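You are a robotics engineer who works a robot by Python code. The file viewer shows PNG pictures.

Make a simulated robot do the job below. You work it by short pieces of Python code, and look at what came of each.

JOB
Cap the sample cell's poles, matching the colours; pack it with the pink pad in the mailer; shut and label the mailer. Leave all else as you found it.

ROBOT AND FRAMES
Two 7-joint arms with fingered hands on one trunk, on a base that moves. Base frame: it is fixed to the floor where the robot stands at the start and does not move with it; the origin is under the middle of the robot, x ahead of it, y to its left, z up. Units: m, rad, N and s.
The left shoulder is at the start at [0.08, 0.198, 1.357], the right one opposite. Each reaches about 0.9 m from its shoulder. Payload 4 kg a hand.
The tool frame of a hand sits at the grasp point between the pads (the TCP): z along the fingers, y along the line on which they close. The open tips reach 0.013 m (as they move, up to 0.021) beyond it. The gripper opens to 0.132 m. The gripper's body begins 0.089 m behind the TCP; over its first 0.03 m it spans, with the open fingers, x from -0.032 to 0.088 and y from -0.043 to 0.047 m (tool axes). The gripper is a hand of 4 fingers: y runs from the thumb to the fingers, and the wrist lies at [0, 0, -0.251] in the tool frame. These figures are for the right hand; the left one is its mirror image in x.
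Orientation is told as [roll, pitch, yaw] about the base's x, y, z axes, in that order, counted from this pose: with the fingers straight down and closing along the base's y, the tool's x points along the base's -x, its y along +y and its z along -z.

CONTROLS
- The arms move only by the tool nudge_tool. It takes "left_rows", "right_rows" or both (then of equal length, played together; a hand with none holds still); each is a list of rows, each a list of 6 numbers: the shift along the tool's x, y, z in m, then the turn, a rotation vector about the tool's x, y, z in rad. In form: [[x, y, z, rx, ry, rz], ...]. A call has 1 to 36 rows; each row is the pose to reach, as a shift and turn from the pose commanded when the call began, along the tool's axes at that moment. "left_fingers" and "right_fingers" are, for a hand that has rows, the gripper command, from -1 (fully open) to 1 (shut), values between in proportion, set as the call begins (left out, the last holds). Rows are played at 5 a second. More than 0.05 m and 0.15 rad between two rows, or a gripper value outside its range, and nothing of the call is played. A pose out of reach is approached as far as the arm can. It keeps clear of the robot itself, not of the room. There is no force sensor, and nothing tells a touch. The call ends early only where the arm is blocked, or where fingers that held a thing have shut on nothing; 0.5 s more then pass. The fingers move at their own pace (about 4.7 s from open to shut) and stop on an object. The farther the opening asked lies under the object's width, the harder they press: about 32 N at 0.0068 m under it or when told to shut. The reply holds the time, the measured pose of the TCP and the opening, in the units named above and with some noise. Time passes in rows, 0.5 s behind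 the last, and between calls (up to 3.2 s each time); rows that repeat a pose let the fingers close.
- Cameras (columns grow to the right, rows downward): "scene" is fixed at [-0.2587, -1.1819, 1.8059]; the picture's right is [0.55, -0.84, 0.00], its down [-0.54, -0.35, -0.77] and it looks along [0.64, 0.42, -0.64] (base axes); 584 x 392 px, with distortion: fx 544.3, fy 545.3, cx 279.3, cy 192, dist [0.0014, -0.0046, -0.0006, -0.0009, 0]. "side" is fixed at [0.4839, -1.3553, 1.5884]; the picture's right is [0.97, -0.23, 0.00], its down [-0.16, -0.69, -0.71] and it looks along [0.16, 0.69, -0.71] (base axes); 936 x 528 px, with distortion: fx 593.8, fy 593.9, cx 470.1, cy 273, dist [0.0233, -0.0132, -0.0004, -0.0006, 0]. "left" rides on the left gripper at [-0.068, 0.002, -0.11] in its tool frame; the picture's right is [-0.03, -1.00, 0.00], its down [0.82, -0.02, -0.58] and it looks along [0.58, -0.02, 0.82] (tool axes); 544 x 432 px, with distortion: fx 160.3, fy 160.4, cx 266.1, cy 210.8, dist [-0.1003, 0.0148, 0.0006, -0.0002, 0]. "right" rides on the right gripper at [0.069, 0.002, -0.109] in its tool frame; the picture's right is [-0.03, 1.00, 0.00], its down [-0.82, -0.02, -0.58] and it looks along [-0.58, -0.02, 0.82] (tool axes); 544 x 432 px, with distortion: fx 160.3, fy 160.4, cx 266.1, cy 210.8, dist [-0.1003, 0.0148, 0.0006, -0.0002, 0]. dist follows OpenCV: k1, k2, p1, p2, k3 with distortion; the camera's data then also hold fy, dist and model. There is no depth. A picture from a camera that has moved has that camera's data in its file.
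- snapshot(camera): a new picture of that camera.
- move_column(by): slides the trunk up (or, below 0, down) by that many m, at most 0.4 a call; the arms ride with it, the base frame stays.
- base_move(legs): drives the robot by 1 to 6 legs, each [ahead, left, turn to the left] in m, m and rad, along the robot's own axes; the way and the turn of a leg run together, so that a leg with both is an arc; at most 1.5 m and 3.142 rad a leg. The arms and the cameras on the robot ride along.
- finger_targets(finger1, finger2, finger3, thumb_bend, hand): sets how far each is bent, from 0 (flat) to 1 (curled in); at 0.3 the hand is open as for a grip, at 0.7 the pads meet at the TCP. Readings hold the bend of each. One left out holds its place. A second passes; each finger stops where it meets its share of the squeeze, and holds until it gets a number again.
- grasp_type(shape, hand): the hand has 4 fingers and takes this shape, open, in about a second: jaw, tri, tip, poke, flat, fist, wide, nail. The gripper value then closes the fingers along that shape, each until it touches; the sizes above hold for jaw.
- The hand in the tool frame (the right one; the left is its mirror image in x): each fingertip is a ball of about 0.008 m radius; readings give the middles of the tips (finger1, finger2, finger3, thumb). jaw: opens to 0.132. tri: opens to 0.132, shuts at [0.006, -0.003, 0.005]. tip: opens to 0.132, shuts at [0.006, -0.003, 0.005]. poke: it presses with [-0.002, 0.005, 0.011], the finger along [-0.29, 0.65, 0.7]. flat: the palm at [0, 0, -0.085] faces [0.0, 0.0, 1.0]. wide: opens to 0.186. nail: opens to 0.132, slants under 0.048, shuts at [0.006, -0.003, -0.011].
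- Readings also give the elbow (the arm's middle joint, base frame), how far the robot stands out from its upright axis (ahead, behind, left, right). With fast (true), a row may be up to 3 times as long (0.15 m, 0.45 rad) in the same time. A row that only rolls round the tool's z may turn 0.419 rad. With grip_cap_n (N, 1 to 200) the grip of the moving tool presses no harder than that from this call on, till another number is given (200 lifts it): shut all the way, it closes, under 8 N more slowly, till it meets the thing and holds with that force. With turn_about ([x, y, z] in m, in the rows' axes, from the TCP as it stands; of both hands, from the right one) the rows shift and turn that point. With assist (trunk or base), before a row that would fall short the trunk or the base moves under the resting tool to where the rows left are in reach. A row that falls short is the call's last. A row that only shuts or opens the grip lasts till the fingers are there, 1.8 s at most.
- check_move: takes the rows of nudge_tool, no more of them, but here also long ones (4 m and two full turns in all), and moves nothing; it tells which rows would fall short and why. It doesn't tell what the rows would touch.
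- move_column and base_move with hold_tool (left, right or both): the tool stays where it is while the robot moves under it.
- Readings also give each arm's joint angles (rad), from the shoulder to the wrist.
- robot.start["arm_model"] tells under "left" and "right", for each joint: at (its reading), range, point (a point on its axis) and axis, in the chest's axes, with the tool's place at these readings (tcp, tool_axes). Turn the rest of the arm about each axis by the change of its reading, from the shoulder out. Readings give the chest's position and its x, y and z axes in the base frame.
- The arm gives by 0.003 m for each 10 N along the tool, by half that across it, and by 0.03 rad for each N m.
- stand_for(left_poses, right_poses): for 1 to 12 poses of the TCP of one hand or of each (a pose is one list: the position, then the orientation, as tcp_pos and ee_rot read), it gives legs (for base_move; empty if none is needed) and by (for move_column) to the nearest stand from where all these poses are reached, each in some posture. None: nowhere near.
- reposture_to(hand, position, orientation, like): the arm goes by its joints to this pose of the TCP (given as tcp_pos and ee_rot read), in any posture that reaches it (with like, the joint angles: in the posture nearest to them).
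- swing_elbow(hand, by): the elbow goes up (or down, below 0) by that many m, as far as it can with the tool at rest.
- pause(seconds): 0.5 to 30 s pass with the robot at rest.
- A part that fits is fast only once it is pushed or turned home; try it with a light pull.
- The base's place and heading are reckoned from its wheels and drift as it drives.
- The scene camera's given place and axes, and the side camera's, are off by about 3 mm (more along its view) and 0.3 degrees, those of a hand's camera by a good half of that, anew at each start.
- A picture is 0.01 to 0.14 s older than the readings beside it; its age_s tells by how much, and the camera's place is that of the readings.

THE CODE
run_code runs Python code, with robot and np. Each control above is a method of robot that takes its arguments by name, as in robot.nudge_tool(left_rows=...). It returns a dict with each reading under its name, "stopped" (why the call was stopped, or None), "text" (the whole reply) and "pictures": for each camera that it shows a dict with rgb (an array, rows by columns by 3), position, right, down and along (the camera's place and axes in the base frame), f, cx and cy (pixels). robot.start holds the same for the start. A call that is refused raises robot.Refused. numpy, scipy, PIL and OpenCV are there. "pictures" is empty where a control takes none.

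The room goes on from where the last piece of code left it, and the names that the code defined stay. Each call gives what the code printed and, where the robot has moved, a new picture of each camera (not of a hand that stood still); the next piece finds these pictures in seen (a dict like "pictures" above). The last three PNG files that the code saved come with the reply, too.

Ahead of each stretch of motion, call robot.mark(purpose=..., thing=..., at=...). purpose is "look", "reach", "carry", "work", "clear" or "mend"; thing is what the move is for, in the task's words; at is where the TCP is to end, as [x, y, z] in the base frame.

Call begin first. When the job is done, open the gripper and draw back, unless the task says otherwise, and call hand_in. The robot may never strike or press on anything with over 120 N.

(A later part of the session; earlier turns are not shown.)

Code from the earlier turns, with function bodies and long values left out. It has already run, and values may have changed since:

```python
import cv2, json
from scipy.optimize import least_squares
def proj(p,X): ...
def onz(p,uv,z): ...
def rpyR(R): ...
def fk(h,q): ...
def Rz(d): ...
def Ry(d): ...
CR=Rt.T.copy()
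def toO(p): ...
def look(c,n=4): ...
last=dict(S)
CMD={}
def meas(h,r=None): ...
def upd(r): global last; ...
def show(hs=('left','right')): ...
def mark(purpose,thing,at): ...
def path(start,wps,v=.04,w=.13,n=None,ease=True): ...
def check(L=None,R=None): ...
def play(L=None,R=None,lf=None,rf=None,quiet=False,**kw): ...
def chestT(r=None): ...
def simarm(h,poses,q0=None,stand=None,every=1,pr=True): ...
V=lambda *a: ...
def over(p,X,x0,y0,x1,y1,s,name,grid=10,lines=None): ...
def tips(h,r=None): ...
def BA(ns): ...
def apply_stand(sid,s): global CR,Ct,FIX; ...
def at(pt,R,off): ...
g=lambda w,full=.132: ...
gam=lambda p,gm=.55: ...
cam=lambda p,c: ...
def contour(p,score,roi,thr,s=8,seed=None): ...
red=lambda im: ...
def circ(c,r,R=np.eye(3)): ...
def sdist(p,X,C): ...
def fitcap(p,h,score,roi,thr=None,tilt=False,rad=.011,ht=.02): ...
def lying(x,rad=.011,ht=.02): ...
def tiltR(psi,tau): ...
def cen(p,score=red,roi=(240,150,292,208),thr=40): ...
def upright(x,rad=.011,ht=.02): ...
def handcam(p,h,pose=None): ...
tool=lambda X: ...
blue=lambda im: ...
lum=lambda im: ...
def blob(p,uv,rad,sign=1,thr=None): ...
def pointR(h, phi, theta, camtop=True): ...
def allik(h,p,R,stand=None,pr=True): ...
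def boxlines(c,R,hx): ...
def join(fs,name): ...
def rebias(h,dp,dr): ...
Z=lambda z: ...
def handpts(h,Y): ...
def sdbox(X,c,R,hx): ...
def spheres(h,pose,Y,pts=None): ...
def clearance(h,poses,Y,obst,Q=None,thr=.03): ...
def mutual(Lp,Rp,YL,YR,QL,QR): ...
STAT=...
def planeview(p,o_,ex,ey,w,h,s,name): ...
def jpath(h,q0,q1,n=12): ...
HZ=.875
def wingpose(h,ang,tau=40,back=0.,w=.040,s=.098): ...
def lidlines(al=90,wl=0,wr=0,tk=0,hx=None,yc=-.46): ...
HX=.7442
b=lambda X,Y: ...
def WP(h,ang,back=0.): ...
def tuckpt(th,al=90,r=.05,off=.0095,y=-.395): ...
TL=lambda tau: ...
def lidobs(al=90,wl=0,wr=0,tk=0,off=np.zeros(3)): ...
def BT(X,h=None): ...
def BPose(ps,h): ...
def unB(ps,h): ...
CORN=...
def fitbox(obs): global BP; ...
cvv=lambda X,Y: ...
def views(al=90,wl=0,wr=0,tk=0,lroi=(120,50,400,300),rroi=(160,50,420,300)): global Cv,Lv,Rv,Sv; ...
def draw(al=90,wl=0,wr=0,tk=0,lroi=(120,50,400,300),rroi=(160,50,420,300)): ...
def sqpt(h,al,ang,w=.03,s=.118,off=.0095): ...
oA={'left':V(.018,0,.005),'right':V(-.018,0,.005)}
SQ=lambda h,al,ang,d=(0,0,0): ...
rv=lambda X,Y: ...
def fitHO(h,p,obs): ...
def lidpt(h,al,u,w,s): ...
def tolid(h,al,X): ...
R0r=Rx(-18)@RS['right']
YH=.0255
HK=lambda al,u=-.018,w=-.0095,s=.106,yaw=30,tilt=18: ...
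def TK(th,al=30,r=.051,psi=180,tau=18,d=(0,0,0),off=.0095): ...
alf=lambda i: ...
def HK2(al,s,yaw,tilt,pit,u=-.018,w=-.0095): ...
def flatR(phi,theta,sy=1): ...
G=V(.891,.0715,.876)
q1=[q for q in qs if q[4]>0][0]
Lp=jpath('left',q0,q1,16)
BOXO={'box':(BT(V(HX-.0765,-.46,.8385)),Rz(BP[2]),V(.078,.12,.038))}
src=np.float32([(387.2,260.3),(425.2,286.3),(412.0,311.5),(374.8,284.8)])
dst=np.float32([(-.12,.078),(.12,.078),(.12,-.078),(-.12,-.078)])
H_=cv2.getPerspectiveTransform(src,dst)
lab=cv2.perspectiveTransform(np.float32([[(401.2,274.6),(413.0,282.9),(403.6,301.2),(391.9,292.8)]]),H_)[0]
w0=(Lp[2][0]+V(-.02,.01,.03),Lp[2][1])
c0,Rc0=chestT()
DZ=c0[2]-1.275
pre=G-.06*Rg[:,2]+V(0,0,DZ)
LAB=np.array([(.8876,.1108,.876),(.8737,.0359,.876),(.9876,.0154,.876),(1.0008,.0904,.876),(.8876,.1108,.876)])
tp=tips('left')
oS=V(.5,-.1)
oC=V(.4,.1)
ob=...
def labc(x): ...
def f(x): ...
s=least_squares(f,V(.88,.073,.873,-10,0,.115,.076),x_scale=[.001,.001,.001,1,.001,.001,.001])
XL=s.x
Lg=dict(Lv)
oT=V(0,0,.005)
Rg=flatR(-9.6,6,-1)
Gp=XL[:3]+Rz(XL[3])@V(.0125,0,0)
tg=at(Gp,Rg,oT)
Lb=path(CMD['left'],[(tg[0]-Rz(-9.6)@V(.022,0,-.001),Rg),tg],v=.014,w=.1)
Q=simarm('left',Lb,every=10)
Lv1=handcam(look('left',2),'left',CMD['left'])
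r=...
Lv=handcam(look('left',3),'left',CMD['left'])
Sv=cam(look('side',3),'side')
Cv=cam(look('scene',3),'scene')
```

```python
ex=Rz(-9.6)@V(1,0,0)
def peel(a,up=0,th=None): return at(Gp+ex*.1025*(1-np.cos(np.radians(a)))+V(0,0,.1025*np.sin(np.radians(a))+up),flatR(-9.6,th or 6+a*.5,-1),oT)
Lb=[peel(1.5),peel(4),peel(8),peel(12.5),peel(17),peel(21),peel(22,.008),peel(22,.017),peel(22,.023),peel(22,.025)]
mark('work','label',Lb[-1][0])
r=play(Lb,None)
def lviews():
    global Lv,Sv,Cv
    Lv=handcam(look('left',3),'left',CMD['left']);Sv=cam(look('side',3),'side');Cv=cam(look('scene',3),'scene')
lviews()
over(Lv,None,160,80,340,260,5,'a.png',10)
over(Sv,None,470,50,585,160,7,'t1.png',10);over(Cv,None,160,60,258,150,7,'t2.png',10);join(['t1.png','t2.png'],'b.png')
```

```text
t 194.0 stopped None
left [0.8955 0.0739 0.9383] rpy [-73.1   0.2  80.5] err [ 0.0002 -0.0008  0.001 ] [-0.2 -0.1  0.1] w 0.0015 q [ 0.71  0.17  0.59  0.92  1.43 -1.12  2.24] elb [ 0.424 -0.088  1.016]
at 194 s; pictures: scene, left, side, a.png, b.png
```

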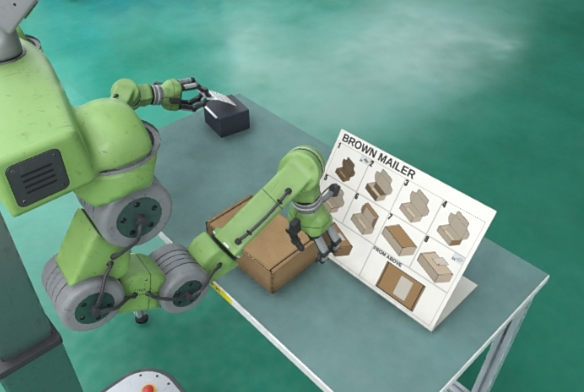

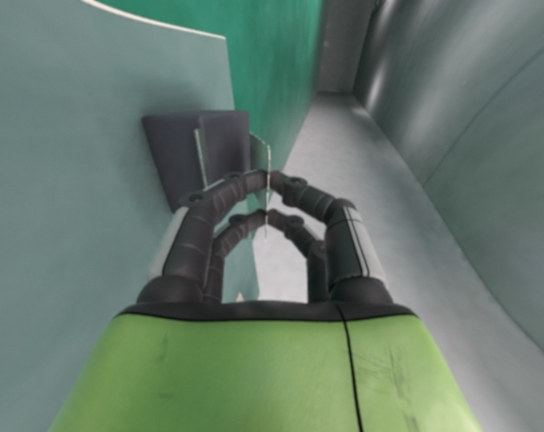

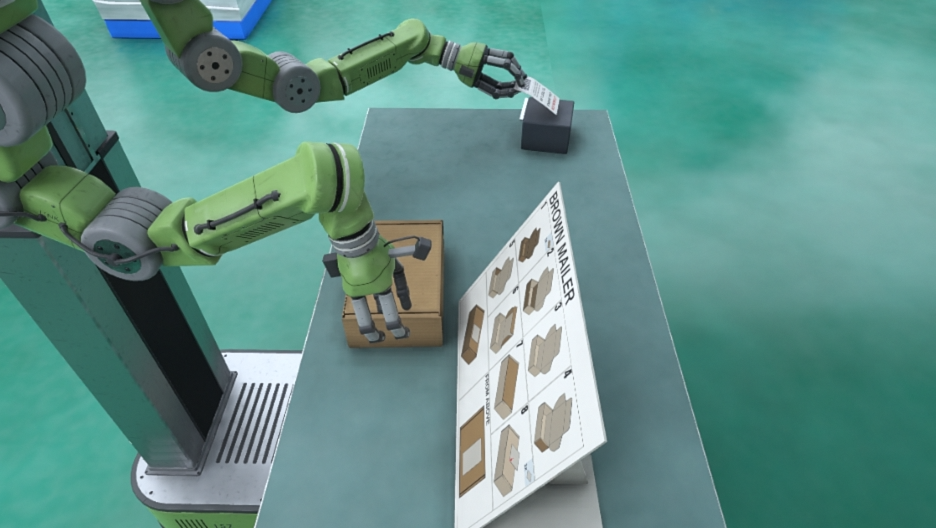

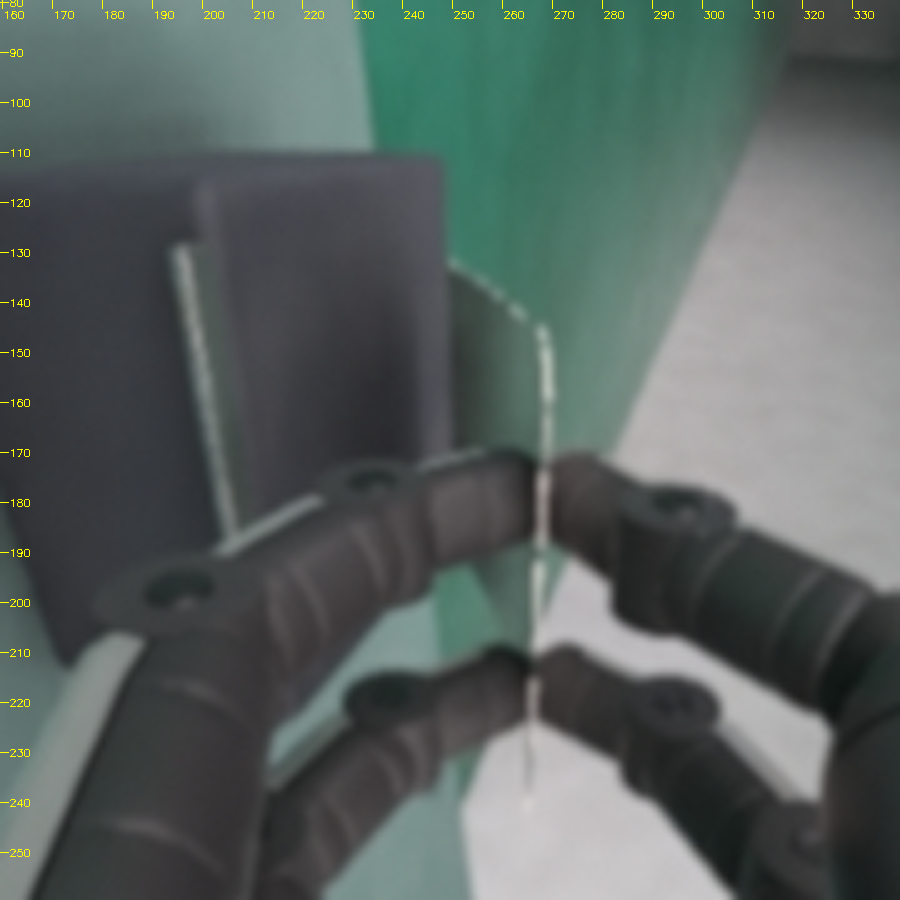

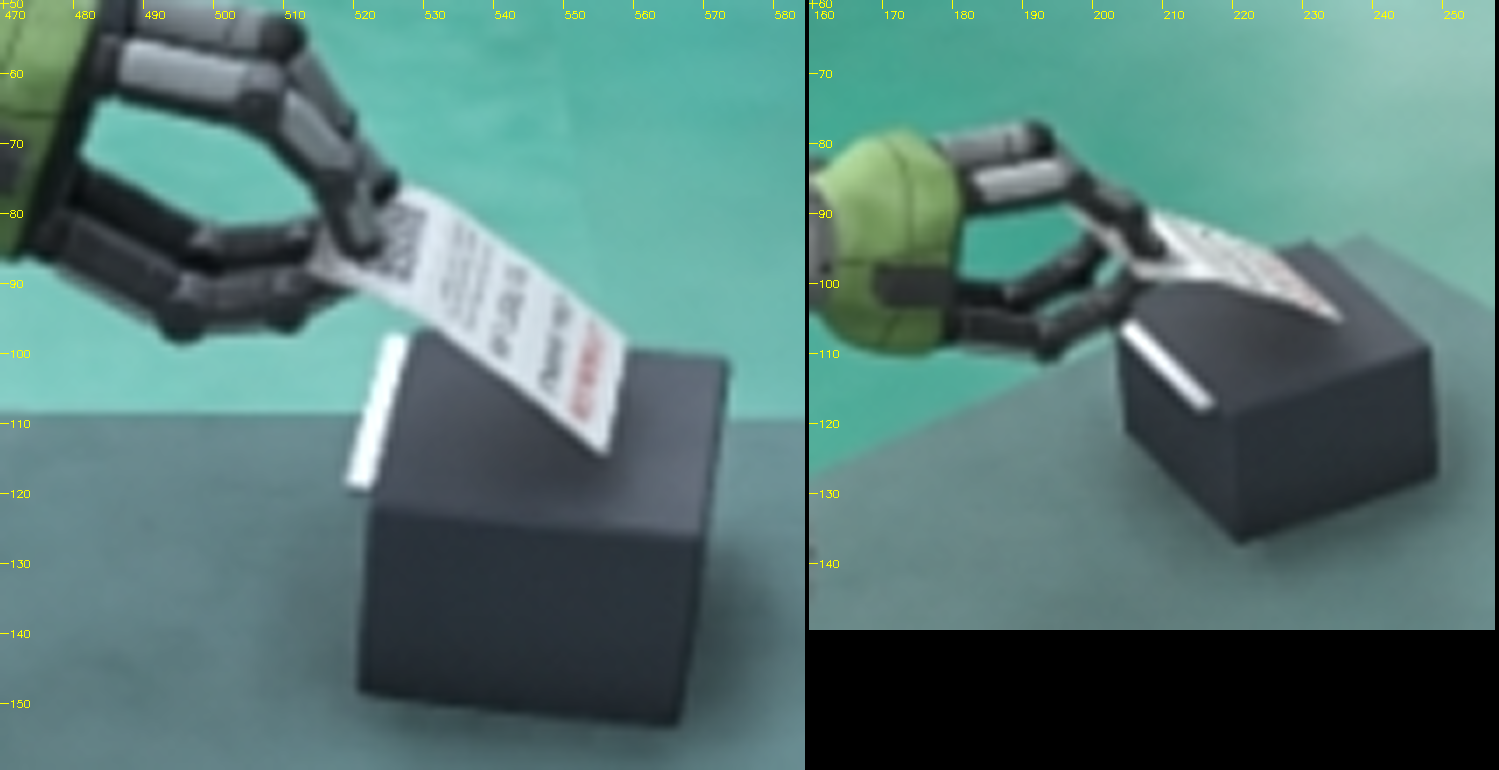

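```python
def tri3(obs,x0):
    s=least_squares(lambda X:np.concatenate([proj(p,X)-np.array(uv) for p,uv in obs]),x0,x_scale=.001); return s.x,s.fun.round(1)
pin=CMD['left'][0]+CMD['left'][1]@oT
for k,obs in {'BL':[(Lv,(248.8,131.3)),(Sv,V(559.3,97.3)-oS),(Cv,V(224.7,95.3)-oC)],'BR':[(Sv,V(556.2,114.7)-oS),(Cv,V(235.5,105.6)-oC)],'FR':[(Lv,(265.2,241)),(Sv,V(512.8,88)-oS),(Cv,V(205.7,99.2)-oC)],'kinkL':[(Lv,(268.2,145)),(Sv,V(531,77.5)-oS)]}.items():
    X,e=tri3(obs,pin); print(k,((X-pin)@Rz(-9.6)).round(4),e)
c0,Rc0=chestT(); UP=1.36-c0[2]; st=c0+V(0,0,UP)
LC=V(HX-.0775,-.4795,HZ+.0025)   # label centre, box frame
def LP(back,h,th,dy=0,dyaw=0): return BPose(at(V(LC[0]+.0575-back,LC[1]+dy,LC[2]+h),flatR(dyaw,th,-1),oT),'left')
top=LP(.09,.085,17)
qs=allik('left',*top,st); q1=[q for q in qs if q[4]>0][0]; q0=np.array(last['left_joint angles'])
Lp=[];QL=[]
for t in np.linspace(0,1,17):
    q=q0*(1-t)+q1*t; p,R,pts=fk('left',q); Lp.append((st+Rc0@p,Rc0@R)); QL.append((q,0,pts@Rc0.T+st))
u=(Lp[-1][0]-Lp[0][0]); u/=np.linalg.norm(u)
for p in Lp: d=p[0]-Lp[0][0]; print(p[0].round(3),p[1][:,2].round(2),p[1][:,1].round(2),round(np.linalg.norm(d-u*(d@u)),3),(p[0]+.1*p[1][:,2]-V(0,0,.025)).round(3))
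clearance('left',Lp,.0063,{**STAT,**BOXO},QL,.2)
Rup=(CMD['right'][0]+V(0,0,UP),CMD['right'][1]); QR=simarm('right',[Rup],stand=st); mutual(Lp,[Rup],.0063,YH,QL,QR)
L2=[LP(.087,.053,17),LP(.098,.027,22),LP(.135,.04,22),LP(.16,.07,25,.12)]
Q2=simarm('left',L2,q0=q1,stand=st); clearance('left',L2[:2],.0063,BOXO,Q2); mutual(L2,[Rup],.0063,YH,Q2,QR)
def RP(x,z,lean=12): return BPose(at(V(x,LC[1],z),Ry(-lean)@Rz(90)@R0r,oA['right']),'right')
R2=[RP(LC[0]+.045,HZ+.011),RP(LC[0]-.05,HZ+.011)]; Q3=simarm('right',R2,stand=st); mutual(L2[1:3],R2[:1],.0063,YH,Q2[1:3],Q3[:1]); mutual(L2[3:],R2[1:],.0063,YH,Q2[3:],Q3[1:])
print({k:v for k,v in last.items() if 'stand' in k or 'out' in k})
```

```text
BL [ 0.0866  0.037  -0.049 ] [ 0.7 -0.3 -0.4  0.9 -0.3  0.5]
BR [ 0.0869 -0.0383 -0.0491] [ 0.  -0.1  0.   0.1]
FR [-0.0152 -0.0351  0.0046] [-0.1  0.1  0.4 -0.2 -0.2  0.3]
kinkL [ 0.0168  0.0384 -0.0045] [-0.  0.  0. -0.]
   [-1.26 -0.36  0.56  1.46 -0.76 -1.61 -1.25] elb [ 0.3  -0.21  1.05]
   [-1.26 -0.36  0.56  1.46  1.42  1.61  0.93] elb [ 0.3  -0.21  1.05]
[0.894 0.074 1.021] [ 0.94 -0.16 -0.29] [-0.29  0.04 -0.96] 0.0 [0.988 0.058 0.967]
[0.927 0.021 1.036] [ 0.96 -0.16 -0.21] [-0.2   0.06 -0.98] 0.056 [1.024 0.005 0.991]
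[ 0.951 -0.033  1.05 ] [ 0.98 -0.16 -0.13] [-0.12  0.06 -0.99] 0.103 [ 1.049 -0.049  1.012]
[ 0.967 -0.086  1.062] [ 0.99 -0.16 -0.06] [-0.05  0.05 -1.  ] 0.143 [ 1.065 -0.102  1.032]
[ 0.973 -0.139  1.072] [ 0.99 -0.15  0.  ] [ 0.01  0.05 -1.  ] 0.175 [ 1.072 -0.153  1.048]
[ 0.972 -0.189  1.08 ] [ 0.99 -0.13  0.05] [ 0.06  0.03 -1.  ] 0.198 [ 1.071 -0.202  1.06 ]
[ 0.964 -0.236  1.084] [ 0.99 -0.11  0.09] [ 0.09  0.02 -1.  ] 0.214 [ 1.063 -0.247  1.068]
[ 0.95  -0.28   1.085] [ 0.99 -0.08  0.11] [ 0.11 -0.   -0.99] 0.221 [ 1.049 -0.289  1.071]
[ 0.93  -0.321  1.083] [ 0.99 -0.06  0.11] [ 0.11 -0.02 -0.99] 0.221 [ 1.029 -0.326  1.069]
[ 0.905 -0.357  1.077] [ 0.99 -0.03  0.11] [ 0.1  -0.03 -0.99] 0.213 [ 1.004 -0.36   1.063]
[ 0.875 -0.389  1.069] [ 1.   -0.01  0.08] [ 0.08 -0.05 -1.  ] 0.199 [ 0.975 -0.39   1.052]
[ 0.842 -0.416  1.057] [1.   0.01 0.05] [ 0.05 -0.06 -1.  ] 0.179 [ 0.941 -0.415  1.036]
[ 0.805 -0.439  1.042] [ 1.    0.03 -0.  ] [-0.   -0.06 -1.  ] 0.153 [ 0.905 -0.436  1.017]
[ 0.765 -0.458  1.024] [ 1.    0.04 -0.06] [-0.06 -0.06 -1.  ] 0.121 [ 0.865 -0.454  0.993]
[ 0.723 -0.472  1.005] [ 0.99  0.05 -0.13] [-0.13 -0.06 -0.99] 0.085 [ 0.822 -0.467  0.967]
[ 0.678 -0.481  0.984] [ 0.98  0.05 -0.21] [-0.21 -0.04 -0.98] 0.044 [ 0.776 -0.476  0.938]
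[ 0.632 -0.485  0.962] [ 0.95  0.05 -0.29] [-0.29 -0.02 -0.96] 0.0 [ 0.727 -0.48   0.908]
left {'table': (0.1299, 16, 'prox'), 'card': (0.0633, 11, 'tip'), 'printer': (0.1282, 0, 'mid'), 'box': (0.0561, 16, 'prox')}
0 e0.000 [ 0.11 -0.61  1.49  1.21  2.26  2.4  -2.63] elb [ 0.35 -0.6   1.14] wr [ 0.63 -0.63  1.26]
mutual (0.03, 16, 'wrist', 'elbow')
0 e0.000 [-1.25 -0.32  0.5   1.39  1.42  1.57  1.03] elb [ 0.3  -0.21  1.04] wr [ 0.4 -0.5  1. ]
1 e0.000 [-1.26 -0.32  0.49  1.38  1.5   1.58  1.02] elb [ 0.3  -0.21  1.04] wr [ 0.39 -0.5   1.  ]
2 e0.000 [-1.38 -0.37  0.53  1.42  1.43  1.74  0.97] elb [ 0.3  -0.2   1.04] wr [ 0.36 -0.5   1.01]
3 e0.000 [-1.39 -0.79  0.58  1.85  1.46  1.79  0.9 ] elb [ 0.27 -0.08  1.07] wr [ 0.33 -0.38  1.05]
left {'box': (0.0047, 1, 'mid')}
mutual (0.041, 2, 'wrist', 'elbow')
0 e0.000 [-0.28 -0.29  1.05  1.05  2.45  1.97 -1.99] elb [ 0.39 -0.57  1.1 ] wr [ 0.68 -0.48  1.14]
1 e0.000 [-0.35 -0.66  1.13  1.39  2.41  2.02 -1.95] elb [ 0.3  -0.59  1.09] wr [ 0.58 -0.49  1.14]
mutual (-0.007, 1, 'wrist', 'elbow')
mutual (0.046, 0, 'tip', 'prox')
{'stands out': [0.703, 0.275, 0.583, 0.297], "left joints allow a turn about the tool's z of": [5.236, -0.873], "right joints allow a turn about the tool's z of": [5.934, -0.349]}
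at 194 s; pictures: none, as the robot has not moved
```

```python
print({k:v for k,v in last.items() if k not in('pictures','text') and ('trunk' in k or 'column' in k or 'chest' in k or 'lift' in k)})
print([k for k in robot.start.keys()])
for zt in(1.36,1.42,1.46):
    st=V(c0[0],c0[1],zt); print('trunk',zt)
    Q2=simarm('left',L2,q0=q1,stand=st,pr=False); print([round(q[1],4) for q in Q2])
    for lean in(12,5):
        R2=[RP(LC[0]+.045,HZ+.011,lean),RP(LC[0]-.05,HZ+.011,lean)]; Q3=simarm('right',R2,stand=st); mutual(L2[1:3],R2[:1],.0063,YH,Q2[1:3],Q3[:1]); mutual(L2[3:],R2[1:],.0063,YH,Q2[3:],Q3[1:])
st=V(c0[0],c0[1],1.44)
mid=at(V(.68,-.31,1.03),flatR(3,17,-1),oT)
qs=allik('left',*mid,st); qm=[q for q in qs if q[5]>0][0]
Lp=[];QL=[]
for t in np.linspace(0,1,13):
    q=q0*(1-t)+qm*t; p,R,pts=fk('left',q); Lp.append((st+Rc0@p,Rc0@R)); QL.append((q,0,pts@Rc0.T+st))
u=(Lp[-1][0]-Lp[0][0]); u/=np.linalg.norm(u)
for p in Lp: d=p[0]-Lp[0][0]; print(p[0].round(3),p[1][:,2].round(2),p[1][:,1].round(2),round(np.linalg.norm(d-u*(d@u)),3),(p[0]+.1*p[1][:,2]-V(0,0,.025)).round(3))
```

```text
{'trunk travel left (down, up)': [-0.687, 0.153], 'chest position': [0.1088, -0.4337, 1.2772], 'chest axes': [[0.9682, -0.25, -0.0019], [0.25, 0.9682, -0.0007], [0.002, 0.0002, 1.0]]}
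['stopped', 'text', 'time', 'left_tcp_pos', 'left_ee_rot', 'left_gripper_width', 'left_shape', 'left_bend', 'left_fingertips', 'left_joint angles', 'left_elbow', 'right_tcp_pos', 'right_ee_rot', 'right_gripper_width', 'right_shape', 'right_bend', 'right_fingertips', 'right_joint angles', 'right_elbow', 'trunk travel left (down, up)', 'robot x, y, heading', 'stands out', 'chest position', 'chest axes', 'pictures', 'arm_model']
trunk 1.36
[np.float64(0.0), np.float64(0.0), np.float64(0.0), np.float64(0.0)]
0 e0.000 [-0.28 -0.29  1.05  1.05  2.45  1.97 -1.99] elb [ 0.39 -0.57  1.1 ] wr [ 0.68 -0.48  1.14]
1 e0.000 [-0.35 -0.66  1.13  1.39  2.41  2.02 -1.95] elb [ 0.3  -0.59  1.09] wr [ 0.58 -0.49  1.14]
mutual (-0.007, 1, 'wrist', 'elbow')
mutual (0.046, 0, 'tip', 'prox')
0 e0.000 [-0.27 -0.16  1.02  0.93  2.4   2.12 -2.09] elb [ 0.42 -0.56  1.11] wr [ 0.71 -0.48  1.15]
1 e0.000 [-0.33 -0.56  1.14  1.26  2.35  2.19 -2.08] elb [ 0.33 -0.58  1.1 ] wr [ 0.62 -0.48  1.15]
mutual (0.008, 1, 'wrist', 'elbow')
mutual (0.05, 0, 'tip', 'prox')
trunk 1.42
[np.float64(0.0), np.float64(0.0), np.float64(0.0), np.float64(0.0)]
0 e0.000 [-0.28 -0.25  0.93  0.99  2.55  1.76 -1.88] elb [ 0.38 -0.57  1.15] wr [ 0.68 -0.48  1.14]
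1 e0.000 [-0.35 -0.62  1.01  1.3   2.52  1.8  -1.83] elb [ 0.3  -0.59  1.14] wr [ 0.58 -0.49  1.14]
mutual (0.031, 0, 'wrist', 'forearm')
mutual (0.046, 0, 'tip', 'prox')
0 e0.000 [-0.27 -0.12  0.89  0.88  2.52  1.9  -1.97] elb [ 0.41 -0.56  1.16] wr [ 0.71 -0.48  1.15]
1 e0.000 [-0.33 -0.51  1.01  1.19  2.47  1.97 -1.94] elb [ 0.32 -0.58  1.14] wr [ 0.62 -0.48  1.15]
mutual (0.045, 1, 'wrist', 'elbow')
mutual (0.05, 0, 'tip', 'prox')
trunk 1.46
[np.float64(0.0), np.float64(0.0), np.float64(0.0), np.float64(0.0)]
0 e0.000 [-0.28 -0.21  0.84  0.92  2.61  1.62 -1.82] elb [ 0.39 -0.57  1.18] wr [ 0.68 -0.48  1.14]
1 e0.000 [-0.35 -0.57  0.93  1.23  2.58  1.66 -1.76] elb [ 0.3  -0.59  1.17] wr [ 0.58 -0.49  1.14]
mutual (0.055, 0, 'wrist', 'forearm')
mutual (0.046, 0, 'tip', 'prox')
0 e0.000 [-0.27 -0.07  0.79  0.82  2.58  1.75 -1.9 ] elb [ 0.42 -0.56  1.19] wr [ 0.71 -0.48  1.15]
1 e0.000 [-0.33 -0.46  0.92  1.13  2.55  1.82 -1.87] elb [ 0.33 -0.58  1.18] wr [ 0.62 -0.48  1.15]
mutual (0.065, 0, 'tip', 'mid')
mutual (0.05, 0, 'tip', 'prox')
   [-0.73 -0.75  0.52  1.78 -0.92 -0.96 -1.58] elb [ 0.21 -0.12  1.15]
   [-0.73 -0.75  0.52  1.78  1.71  0.96  1.05] elb [ 0.21 -0.12  1.15]
[0.894 0.074 1.101] [ 0.94 -0.16 -0.29] [-0.29  0.04 -0.96] 0.0 [0.988 0.058 1.047]
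[0.917 0.015 1.109] [ 0.97 -0.17 -0.19] [-0.19  0.05 -0.98] 0.051 [ 1.013 -0.002  1.065]
[ 0.928 -0.042  1.116] [ 0.98 -0.16 -0.11] [-0.11  0.04 -0.99] 0.091 [ 1.026 -0.058  1.08 ]
[ 0.929 -0.095  1.12 ] [ 0.99 -0.15 -0.04] [-0.04  0.02 -1.  ] 0.121 [ 1.028 -0.11   1.091]
[ 0.921 -0.143  1.122] [ 0.99 -0.13  0.01] [ 0.01  0.01 -1.  ] 0.139 [ 1.02  -0.156  1.098]
[ 0.905 -0.185  1.121] [ 0.99 -0.11  0.04] [ 0.03 -0.01 -1.  ] 0.148 [ 1.004 -0.196  1.099]
[ 0.883 -0.221  1.116] [ 1.   -0.08  0.04] [ 0.04 -0.03 -1.  ] 0.148 [ 0.982 -0.229  1.095]
[ 0.855 -0.251  1.108] [ 1.   -0.05  0.03] [ 0.03 -0.05 -1.  ] 0.139 [ 0.955 -0.256  1.086]
[ 0.824 -0.274  1.096] [ 1.   -0.02 -0.  ] [-0.   -0.06 -1.  ] 0.122 [ 0.924 -0.276  1.071]
[ 0.79  -0.291  1.082] [ 1.    0.   -0.05] [-0.05 -0.06 -1.  ] 0.099 [ 0.89  -0.291  1.052]
[ 0.753 -0.303  1.066] [ 0.99  0.02 -0.12] [-0.12 -0.06 -0.99] 0.071 [ 0.852 -0.301  1.029]
[ 0.714 -0.309  1.049] [ 0.98  0.04 -0.2 ] [-0.2  -0.04 -0.98] 0.037 [ 0.812 -0.305  1.003]
[ 0.674 -0.31   1.031] [ 0.95  0.05 -0.29] [-0.29 -0.02 -0.96] 0.0 [ 0.77  -0.305  0.976]
at 194 s; pictures: none, as the robot has not moved
```

```python
hov=LP(.087,.061,17)
mark('carry','label',LP(.098,.027,22)[0])
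UP=.143
r=upd(robot.move_column(by=UP))
for h in CMD: CMD[h]=(CMD[h][0]+V(0,0,UP),CMD[h][1])
show()
ok=not r['stopped'] and last['left_gripper_width']>.0007
if ok:
    r=upd(robot.reposture_to(hand='left',position=[float(x) for x in toO(mid[0])],orientation=[float(x) for x in rpyR(CR.T@mid[1])],like=[float(x) for x in qm]))
    CMD['left']=mid; show(); ok=not r['stopped'] and np.linalg.norm(meas('left')[0]-mid[0])<.01 and last['left_joint angles'][5]>0
if ok:
    Lb=path(CMD['left'],[LP(.08,.10,17,.035),hov],v=.03,w=.12)
    Rh=BPose(at(V(LC[0]+.04,LC[1]-.06,HZ+.095),Ry(-7)@Rz(90)@R0r,oA['right']),'right')
    Rb=path(CMD['right'],[Rh],n=len(Lb))
    QL=simarm('left',Lb,pr=False);QR=simarm('right',Rb,pr=False); mutual(Lb,Rb,.0063,YH,QL,QR); clearance('right',Rb,YH,{**STAT,**BOXO},QR,.1); clearance('left',Lb,.0063,{**STAT,**BOXO},QL,.1)
    r=play(Lb,Rb)
def lablines(z=LC[2]): return [np.array([V(LC[0]+a*.0575,LC[1]+b*.038,z) for a,b in((1,1),(1,-1),(-1,-1),(-1,1),(1,1))]),np.array([CORN[k] for k in('FLt','FRt','BRt','BLt','FLt')])]
def lv2(rroi=(90,90,390,290),lroi=(160,60,360,300)):
    global Lv,Rv,Sv,Cv
    Lv=handcam(look('left',3),'left',CMD['left']);Rv=handcam(look('right',3),'right',CMD['right']);Sv=cam(look('side',3),'side');Cv=cam(look('scene',3),'scene')
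    ln=lablines()
    over(Lv,None,*lroi,3,'t1.png',20,lines=[BT(l,'left') for l in ln]);over(Rv,None,*rroi,4,'t2.png',20,lines=[BT(l,'right') for l in ln]);join(['t1.png','t2.png'],'a.png')
    ln=[BT(l) for l in ln]
    over(Sv,None,320,200,470,355,5,'t1.png',20,lines=ln);over(Cv,None,190,170,330,300,6,'t2.png',20,lines=ln);join(['t1.png','t2.png'],'b.png')
lv2()
```

```text
t 196.2 stopped None
left [0.8954 0.0738 1.0809] rpy [-73.1   0.3  80.5] err [ 0.0001 -0.0009  0.0006] [-0.4 -0.1  0.1] w 0.0014 q [ 0.71  0.16  0.6   0.91  1.43 -1.12  2.24] elb [ 0.424 -0.088  1.158]
right [ 0.6864 -0.6293  1.0751] rpy [   0.4   11.7 -176.8] err [ 0.0014  0.0007 -0.0015] [0.2 0.2 0.2] w 0.0349 q [ 0.11 -0.6   1.49  1.2   2.26  2.4  -2.64] elb [ 0.354 -0.599  1.203]
Traceback (most recent call last):
  File "code98", line 9, in <module>
    r=upd(robot.reposture_to(hand='left',position=[float(x) for x in toO(mid[0])],orientation=[float(x) for x in rpyR(CR.T@mid[1])],like=[float(x) for x in qm]))
          ~~~~~~~~~~~~~~~~~~^^^^^^^^^^^^^^^^^^^^^^^^^^^^^^^^^^^^^^^^^^^^^^^^^^^^^^^^^^^^^^^^^^^^^^^^^^^^^^^^^^^^^^^^^^^^^^^^^^^^^^^^^^^^^^^^^^^^^^^^^^^^^^^^^^^^
Refused: it found no way there; nothing moved
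at 196 s; pictures: scene, right, left, side
```

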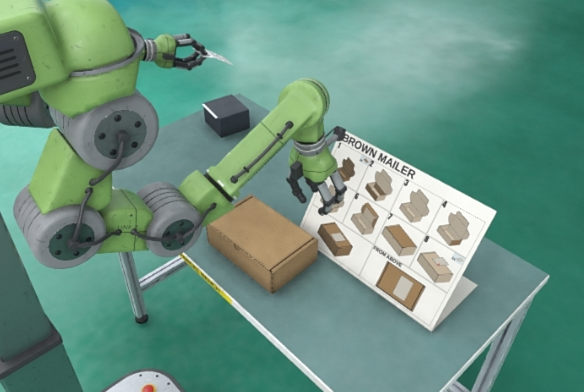

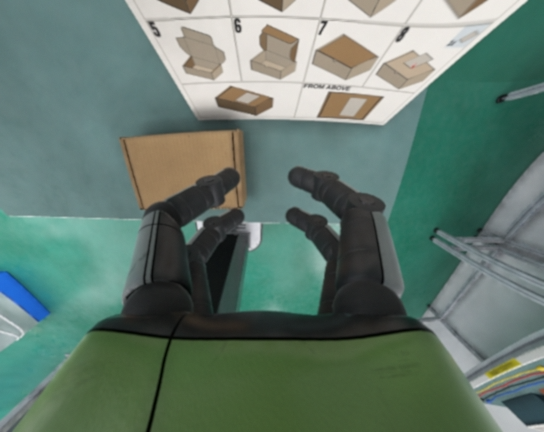

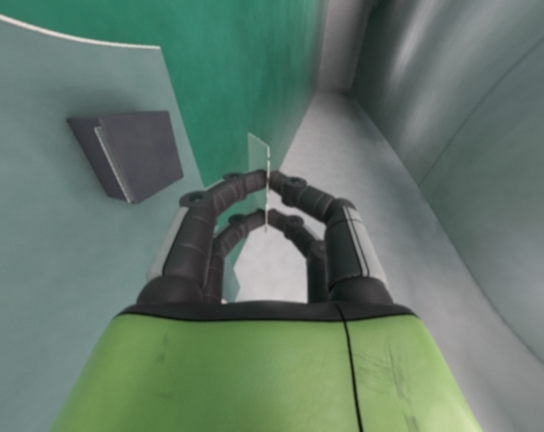

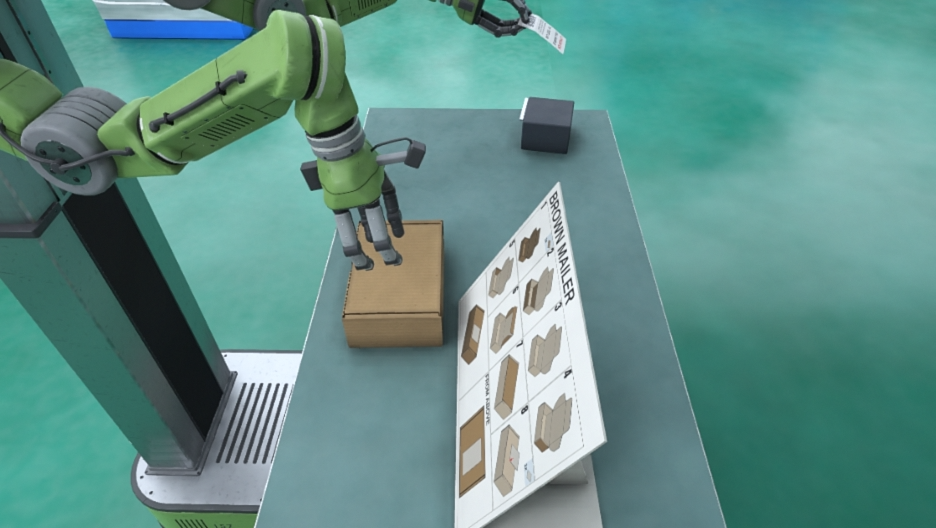

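```python
hov=LP(.087,.061,17)
wps=[at(V(.80,-.10,1.06),flatR(-6,4,-1),oT),at(V(.735,-.235,1.035),flatR(-2,2,-1),oT),at(V(.672,-.385,1.003),flatR(2,10,-1),oT),LP(.083,.092,16,.022),hov]
Lb=path(CMD['left'],wps,v=.042,w=.12)
Rh=BPose(at(V(LC[0]+.04,LC[1]-.06,HZ+.095),Ry(-7)@Rz(90)@R0r,oA['right']),'right')
Rb=[CMD['right']]*(len(Lb)-10)+path(CMD['right'],[Rh],n=10)
QL=simarm('left',Lb);QR=simarm('right',Rb,pr=False); mutual(Lb,Rb,.0063,YH,QL,QR); clearance('right',Rb,YH,{**STAT,**BOXO},QR,.1); clearance('left',Lb,.0063,{**STAT,**BOXO},QL,.1)
r=check(Lb,Rb); print({k:v for k,v in r.items() if k not in('pictures','text')}.keys())
```

```text
0 e0.000 [ 0.7   0.09  0.63  0.98  1.43 -1.1   2.24] elb [ 0.41 -0.1   1.15] wr [0.65 0.1  1.15]
1 e0.000 [ 0.67 -0.05  0.66  1.09  1.43 -1.05  2.22] elb [ 0.39 -0.12  1.13] wr [0.63 0.07 1.14]
2 e0.000 [ 0.64 -0.2   0.67  1.22  1.45 -0.97  2.18] elb [ 0.36 -0.15  1.12] wr [0.6  0.03 1.12]
3 e0.000 [ 0.59 -0.32  0.66  1.33  1.47 -0.88  2.11] elb [ 0.33 -0.18  1.11] wr [ 0.58 -0.01  1.11]
4 e0.000 [ 0.52 -0.43  0.62  1.44  1.52 -0.76  2.01] elb [ 0.29 -0.2   1.11] wr [ 0.56 -0.04  1.09]
5 e0.000 [ 0.44 -0.51  0.57  1.53  1.57 -0.63  1.88] elb [ 0.26 -0.21  1.11] wr [ 0.54 -0.08  1.08]
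6 e0.000 [ 0.32 -0.58  0.53  1.61  1.57 -0.47  1.79] elb [ 0.23 -0.22  1.11] wr [ 0.52 -0.12  1.07]
7 e0.000 [ 0.16 -0.61  0.43  1.7   1.62 -0.26  1.65] elb [ 0.21 -0.21  1.11] wr [ 0.51 -0.16  1.06]
8 e0.000 [-0.03 -0.43 -0.03  1.98  1.68 -0.02  1.47] elb [ 0.19 -0.19  1.1 ] wr [ 0.49 -0.2   1.05]
9 e0.000 [-0.25 -0.43 -0.08  2.01  1.43  0.26  1.59] elb [ 0.18 -0.17  1.1 ] wr [ 0.47 -0.24  1.04]
10 e0.000 [-0.49 -0.44 -0.06  2.01  1.49  0.55  1.41] elb [ 0.19 -0.14  1.1 ] wr [ 0.46 -0.28  1.05]
11 e0.000 [-0.71 -0.41 -0.05  1.99  1.48  0.84  1.29] elb [ 0.21 -0.13  1.1 ] wr [ 0.44 -0.32  1.05]
12 e0.000 [-0.9  -0.36 -0.04  1.94  1.45  1.08  1.2 ] elb [ 0.24 -0.13  1.09] wr [ 0.43 -0.36  1.05]
13 e0.000 [-1.04 -0.29 -0.03  1.88  1.42  1.28  1.12] elb [ 0.26 -0.14  1.09] wr [ 0.42 -0.4   1.05]
14 e0.000 [-1.16 -0.2  -0.03  1.8   1.41  1.43  1.07] elb [ 0.28 -0.16  1.08] wr [ 0.4  -0.44  1.05]
15 e0.000 [-1.22 -0.11 -0.03  1.7   1.41  1.52  1.06] elb [ 0.29 -0.19  1.08] wr [ 0.4  -0.48  1.04]
16 e0.000 [-1.25 -0.05 -0.05  1.61  1.4   1.53  1.11] elb [ 0.3  -0.21  1.08] wr [ 0.4  -0.49  1.02]
17 e0.000 [-1.25 -0.02 -0.07  1.56  1.4   1.53  1.15] elb [ 0.3  -0.21  1.08] wr [ 0.4  -0.5   1.01]
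mutual (0.05, 15, 'wrist', 'elbow')
right {'card': (0.0977, 17, 'tip'), 'box': (0.088, 17, 'tip')}
left {'box': (0.0325, 17, 'prox')}
18 rows: every row is in reach
left fingertips at the last pose, as now bent (base frame): [[0.497, -0.609, 0.934], [0.491, -0.644, 0.935], [0.494, -0.645, 0.946], [0.501, -0.61, 0.946]]
right fingertips at the last pose, as now bent (base frame): [[0.584, -0.729, 0.975], [0.549, -0.722, 0.971], [0.559, -0.672, 0.97], [0.595, -0.679, 0.975]]
dict_keys(['stopped', 'every row is in reach', 'left fingertips at the last pose, as now bent (base frame)', 'right fingertips at the last pose, as now bent (base frame)'])
at 196 s; pictures: scene, side
```

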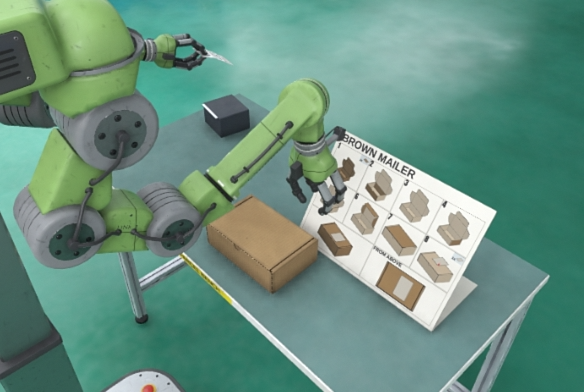

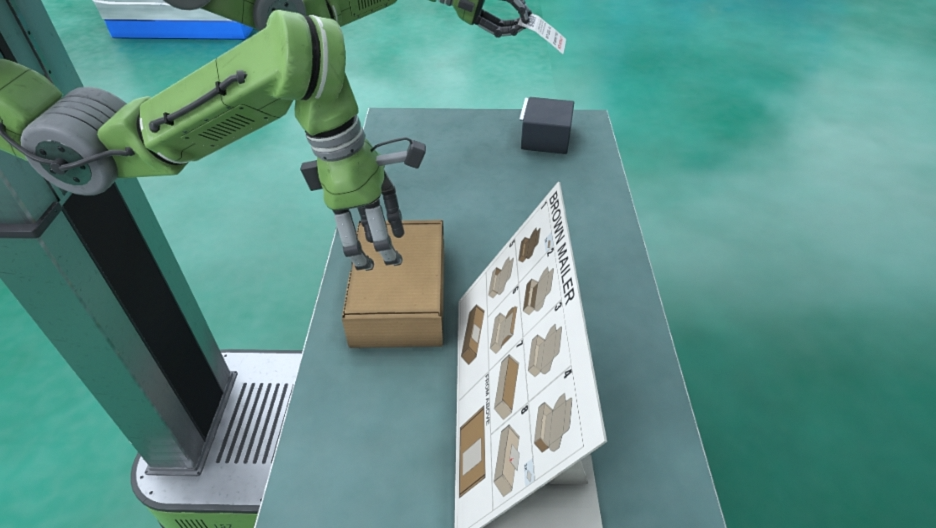

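```python
best=None
for th in(8,10,12,14):
    wps=[at(V(.80,-.10,1.06),flatR(-6,th+1,-1),oT),at(V(.735,-.235,1.035),flatR(-2,th,-1),oT),at(V(.672,-.385,1.003),flatR(2,(th+16)/2,-1),oT),LP(.083,.092,16,.022),hov]
    Lt=path(CMD['left'],wps,v=.038,w=.12); Q=simarm('left',Lt,pr=False); qq=np.array([q[0] for q in Q]); m=np.abs(np.diff(qq[:,[1,2,3,4]],2,axis=0)).max(); print(th,round(m,2),qq[-1].round(2))
    if best is None or m<best[0]: best=(m,Lt)
Lb=best[1]; Rb=[CMD['right']]*(len(Lb)-10)+path(CMD['right'],[Rh],n=10)
r=check(Lb,Rb)
def lablines(z=LC[2]): return [np.array([V(LC[0]+a*.0575,LC[1]+b*.038,z) for a,b in((1,1),(1,-1),(-1,-1),(-1,1),(1,1))]),np.array([CORN[k] for k in('FLt','FRt','BRt','BLt','FLt')])]
def lv2(rroi=(90,90,390,290),lroi=(160,60,360,300)):
    global Lv,Rv,Sv,Cv
    Lv=handcam(look('left',3),'left',CMD['left']);Rv=handcam(look('right',3),'right',CMD['right']);Sv=cam(look('side',3),'side');Cv=cam(look('scene',3),'scene')
    ln=lablines()
    over(Lv,None,*lroi,3,'t1.png',20,lines=[BT(l,'left') for l in ln]);over(Rv,None,*rroi,4,'t2.png',20,lines=[BT(l,'right') for l in ln]);join(['t1.png','t2.png'],'a.png')
    ln=[BT(l) for l in ln]
    over(Sv,None,320,200,470,355,5,'t1.png',20,lines=ln);over(Cv,None,190,170,330,300,6,'t2.png',20,lines=ln);join(['t1.png','t2.png'],'b.png')
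if r['every row is in reach']:
    mark('carry','label',LP(.098,.027,22)[0])
    r=play(Lb,Rb); lv2()
```

```text
8 0.17 [-1.25 -0.5   1.07  0.65  1.35  1.46  1.42]
10 0.5 [-1.25 -0.49  1.04  0.69  1.36  1.46  1.4 ]
12 1.15 [-1.25 -0.47  0.97  0.76  1.36  1.47  1.38]
14 1.37 [-1.25 -0.48  1.01  0.72  1.36  1.46  1.39]
20 rows: every row is in reach
left fingertips at the last pose, as now bent (base frame): [[0.497, -0.609, 0.934], [0.491, -0.644, 0.935], [0.494, -0.645, 0.946], [0.501, -0.61, 0.946]]
right fingertips at the last pose, as now bent (base frame): [[0.584, -0.729, 0.975], [0.549, -0.722, 0.971], [0.559, -0.672, 0.97], [0.595, -0.679, 0.975]]
at 196 s; pictures: scene, side
```

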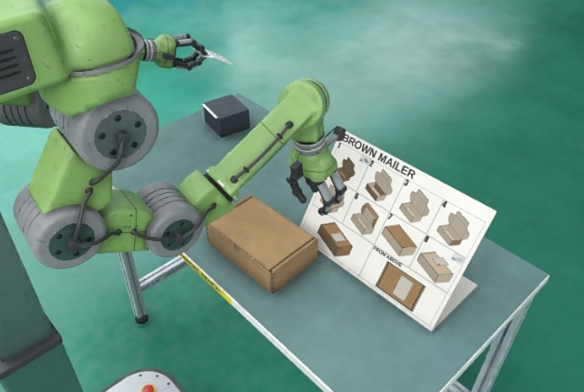

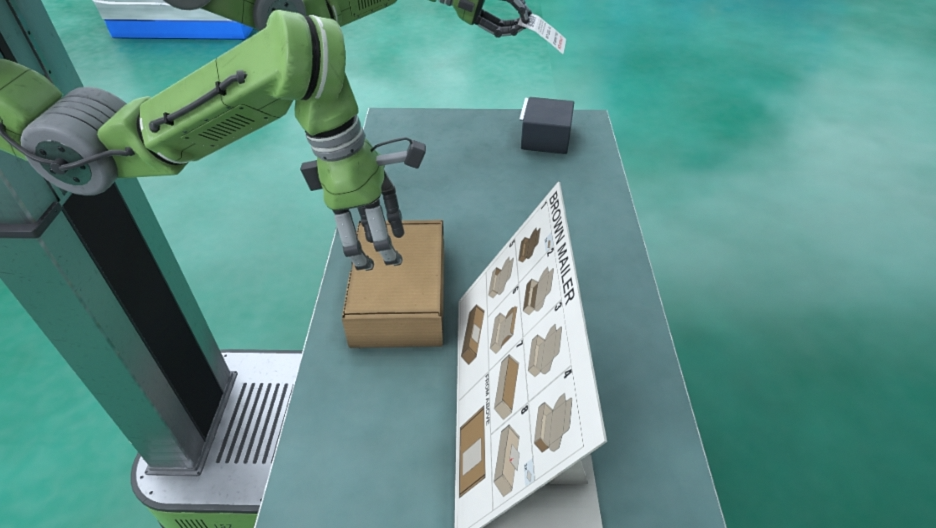

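```python
th=5
wps=[at(V(.80,-.10,1.06),flatR(-6,th+2,-1),oT),at(V(.735,-.235,1.035),flatR(-2,th,-1),oT),at(V(.672,-.385,1.003),flatR(2,(th+16)/2,-1),oT),LP(.083,.092,16,.022),hov]
Lb=path(CMD['left'],wps,v=.038,w=.12); Q=simarm('left',Lb,every=4)
Rb=[CMD['right']]*(len(Lb)-10)+path(CMD['right'],[Rh],n=10)
r=check(Lb,Rb)
if 'every row is in reach' in r['text']:
    mark('carry','label',LP(.098,.027,22)[0])
    r=play(Lb,Rb); lv2()
```

```text
0 e0.000 [ 0.7   0.09  0.63  0.97  1.42 -1.11  2.24] elb [ 0.41 -0.1   1.15] wr [0.65 0.1  1.15]
4 e0.000 [ 0.55 -0.4   0.68  1.39  1.41 -0.84  2.14] elb [ 0.31 -0.19  1.11] wr [ 0.57 -0.03  1.11]
8 e0.000 [ 0.15 -0.7   0.59  1.65  1.33 -0.25  1.92] elb [ 0.2  -0.21  1.12] wr [ 0.5  -0.17  1.07]
12 e0.000 [-0.64 -0.87  0.79  1.49  1.39  0.73  1.47] elb [ 0.21 -0.13  1.14] wr [ 0.45 -0.31  1.06]
16 e0.000 [-1.18 -0.6   0.82  1.21  1.38  1.42  1.22] elb [ 0.29 -0.18  1.12] wr [ 0.4  -0.45  1.05]
19 e0.000 [-1.25 -0.38  0.72  1.01  1.38  1.49  1.28] elb [ 0.3  -0.22  1.12] wr [ 0.4  -0.5   1.01]
20 rows: every row is in reach
left fingertips at the last pose, as now bent (base frame): [[0.497, -0.609, 0.934], [0.491, -0.644, 0.935], [0.494, -0.645, 0.946], [0.501, -0.61, 0.946]]
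right fingertips at the last pose, as now bent (base frame): [[0.584, -0.729, 0.975], [0.549, -0.722, 0.971], [0.559, -0.672, 0.97], [0.595, -0.679, 0.975]]
t 198.9 stopped stopped in row 10 (left hand): the arm was blocked (arm near the robot's body); the commanded pose is now the measured one
left [ 0.7728 -0.1465  1.0543] rpy [-83.4  -0.   85.7] err [0.1372 0.339  0.1152] [ -0.1 -10.4  -7.3] w 0.0016 q [ 0.3  -0.66  0.66  1.58  1.38 -0.46  1.97] elb [ 0.231 -0.218  1.119]
right [ 0.6873 -0.6285  1.0744] rpy [   0.4   11.7 -176.8] err [-0.0424 -0.0901  0.0948] [-0.1 -4.8  0.1] w 0.0349 q [ 0.11 -0.6   1.49  1.2   2.26  2.4  -2.63] elb [ 0.354 -0.599  1.203]
time: 198.9
left_tcp_pos: [0.7095, -0.3322, 1.0543]
left_ee_rot: [-1.455, 0.0, 1.241]
left_gripper_width: 0.0016
left_shape: wide
left_bend: [0.72, 0.71, 0.71, 0.69]
left_fingertips: [[-0.0178, 0.0053, 0.0044], [0.0179, 0.0048, 0.0038], [0.0182, -0.0058, 0.0037], [-0.0172, -0.0069, 0.0035]]
left_joint angles: [0.304, -0.661, 0.66, 1.576, 1.381, -0.461, 1.974]
left_elbow: [0.1672, -0.2654, 1.1192]
right_tcp_pos: [0.5054, -0.7771, 1.0744]
right_ee_rot: [0.007, 0.205, 2.943]
right_gripper_width: 0.0349
right_shape: wide
right_bend: [0.59, 0.6, 0.59, 0.59]
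right_fingertips: [[0.0179, 0.0247, 0.0048], [-0.0179, 0.0246, 0.0059], [-0.0185, -0.0253, 0.0062], [0.0188, -0.0256, 0.0051]]
right_joint angles: [0.108, -0.602, 1.489, 1.199, 2.255, 2.403, -2.634]
right_elbow: [0.1899, -0.6649, 1.203]
left joints allow a turn about the tool's z of: [5.236, -0.524]
right joints allow a turn about the tool's z of: [5.934, -0.349]
trunk travel left (down, up): [-0.829, 0.011]
robot x, y, heading: [0.1107, -0.4351, -0.254]
stands out: [0.576, 0.275, 0.354, 0.297]
chest position: [0.1096, -0.4341, 1.4183]
chest axes: [[0.9682, -0.25, -0.0018], [0.25, 0.9682, -0.0003], [0.0019, -0.0001, 1.0]]
stopped in row 10 (left hand): the arm was blocked (arm near the robot's body); the commanded pose is now the measured one
at 199 s; pictures: scene, left, side, a.png, b.png
```

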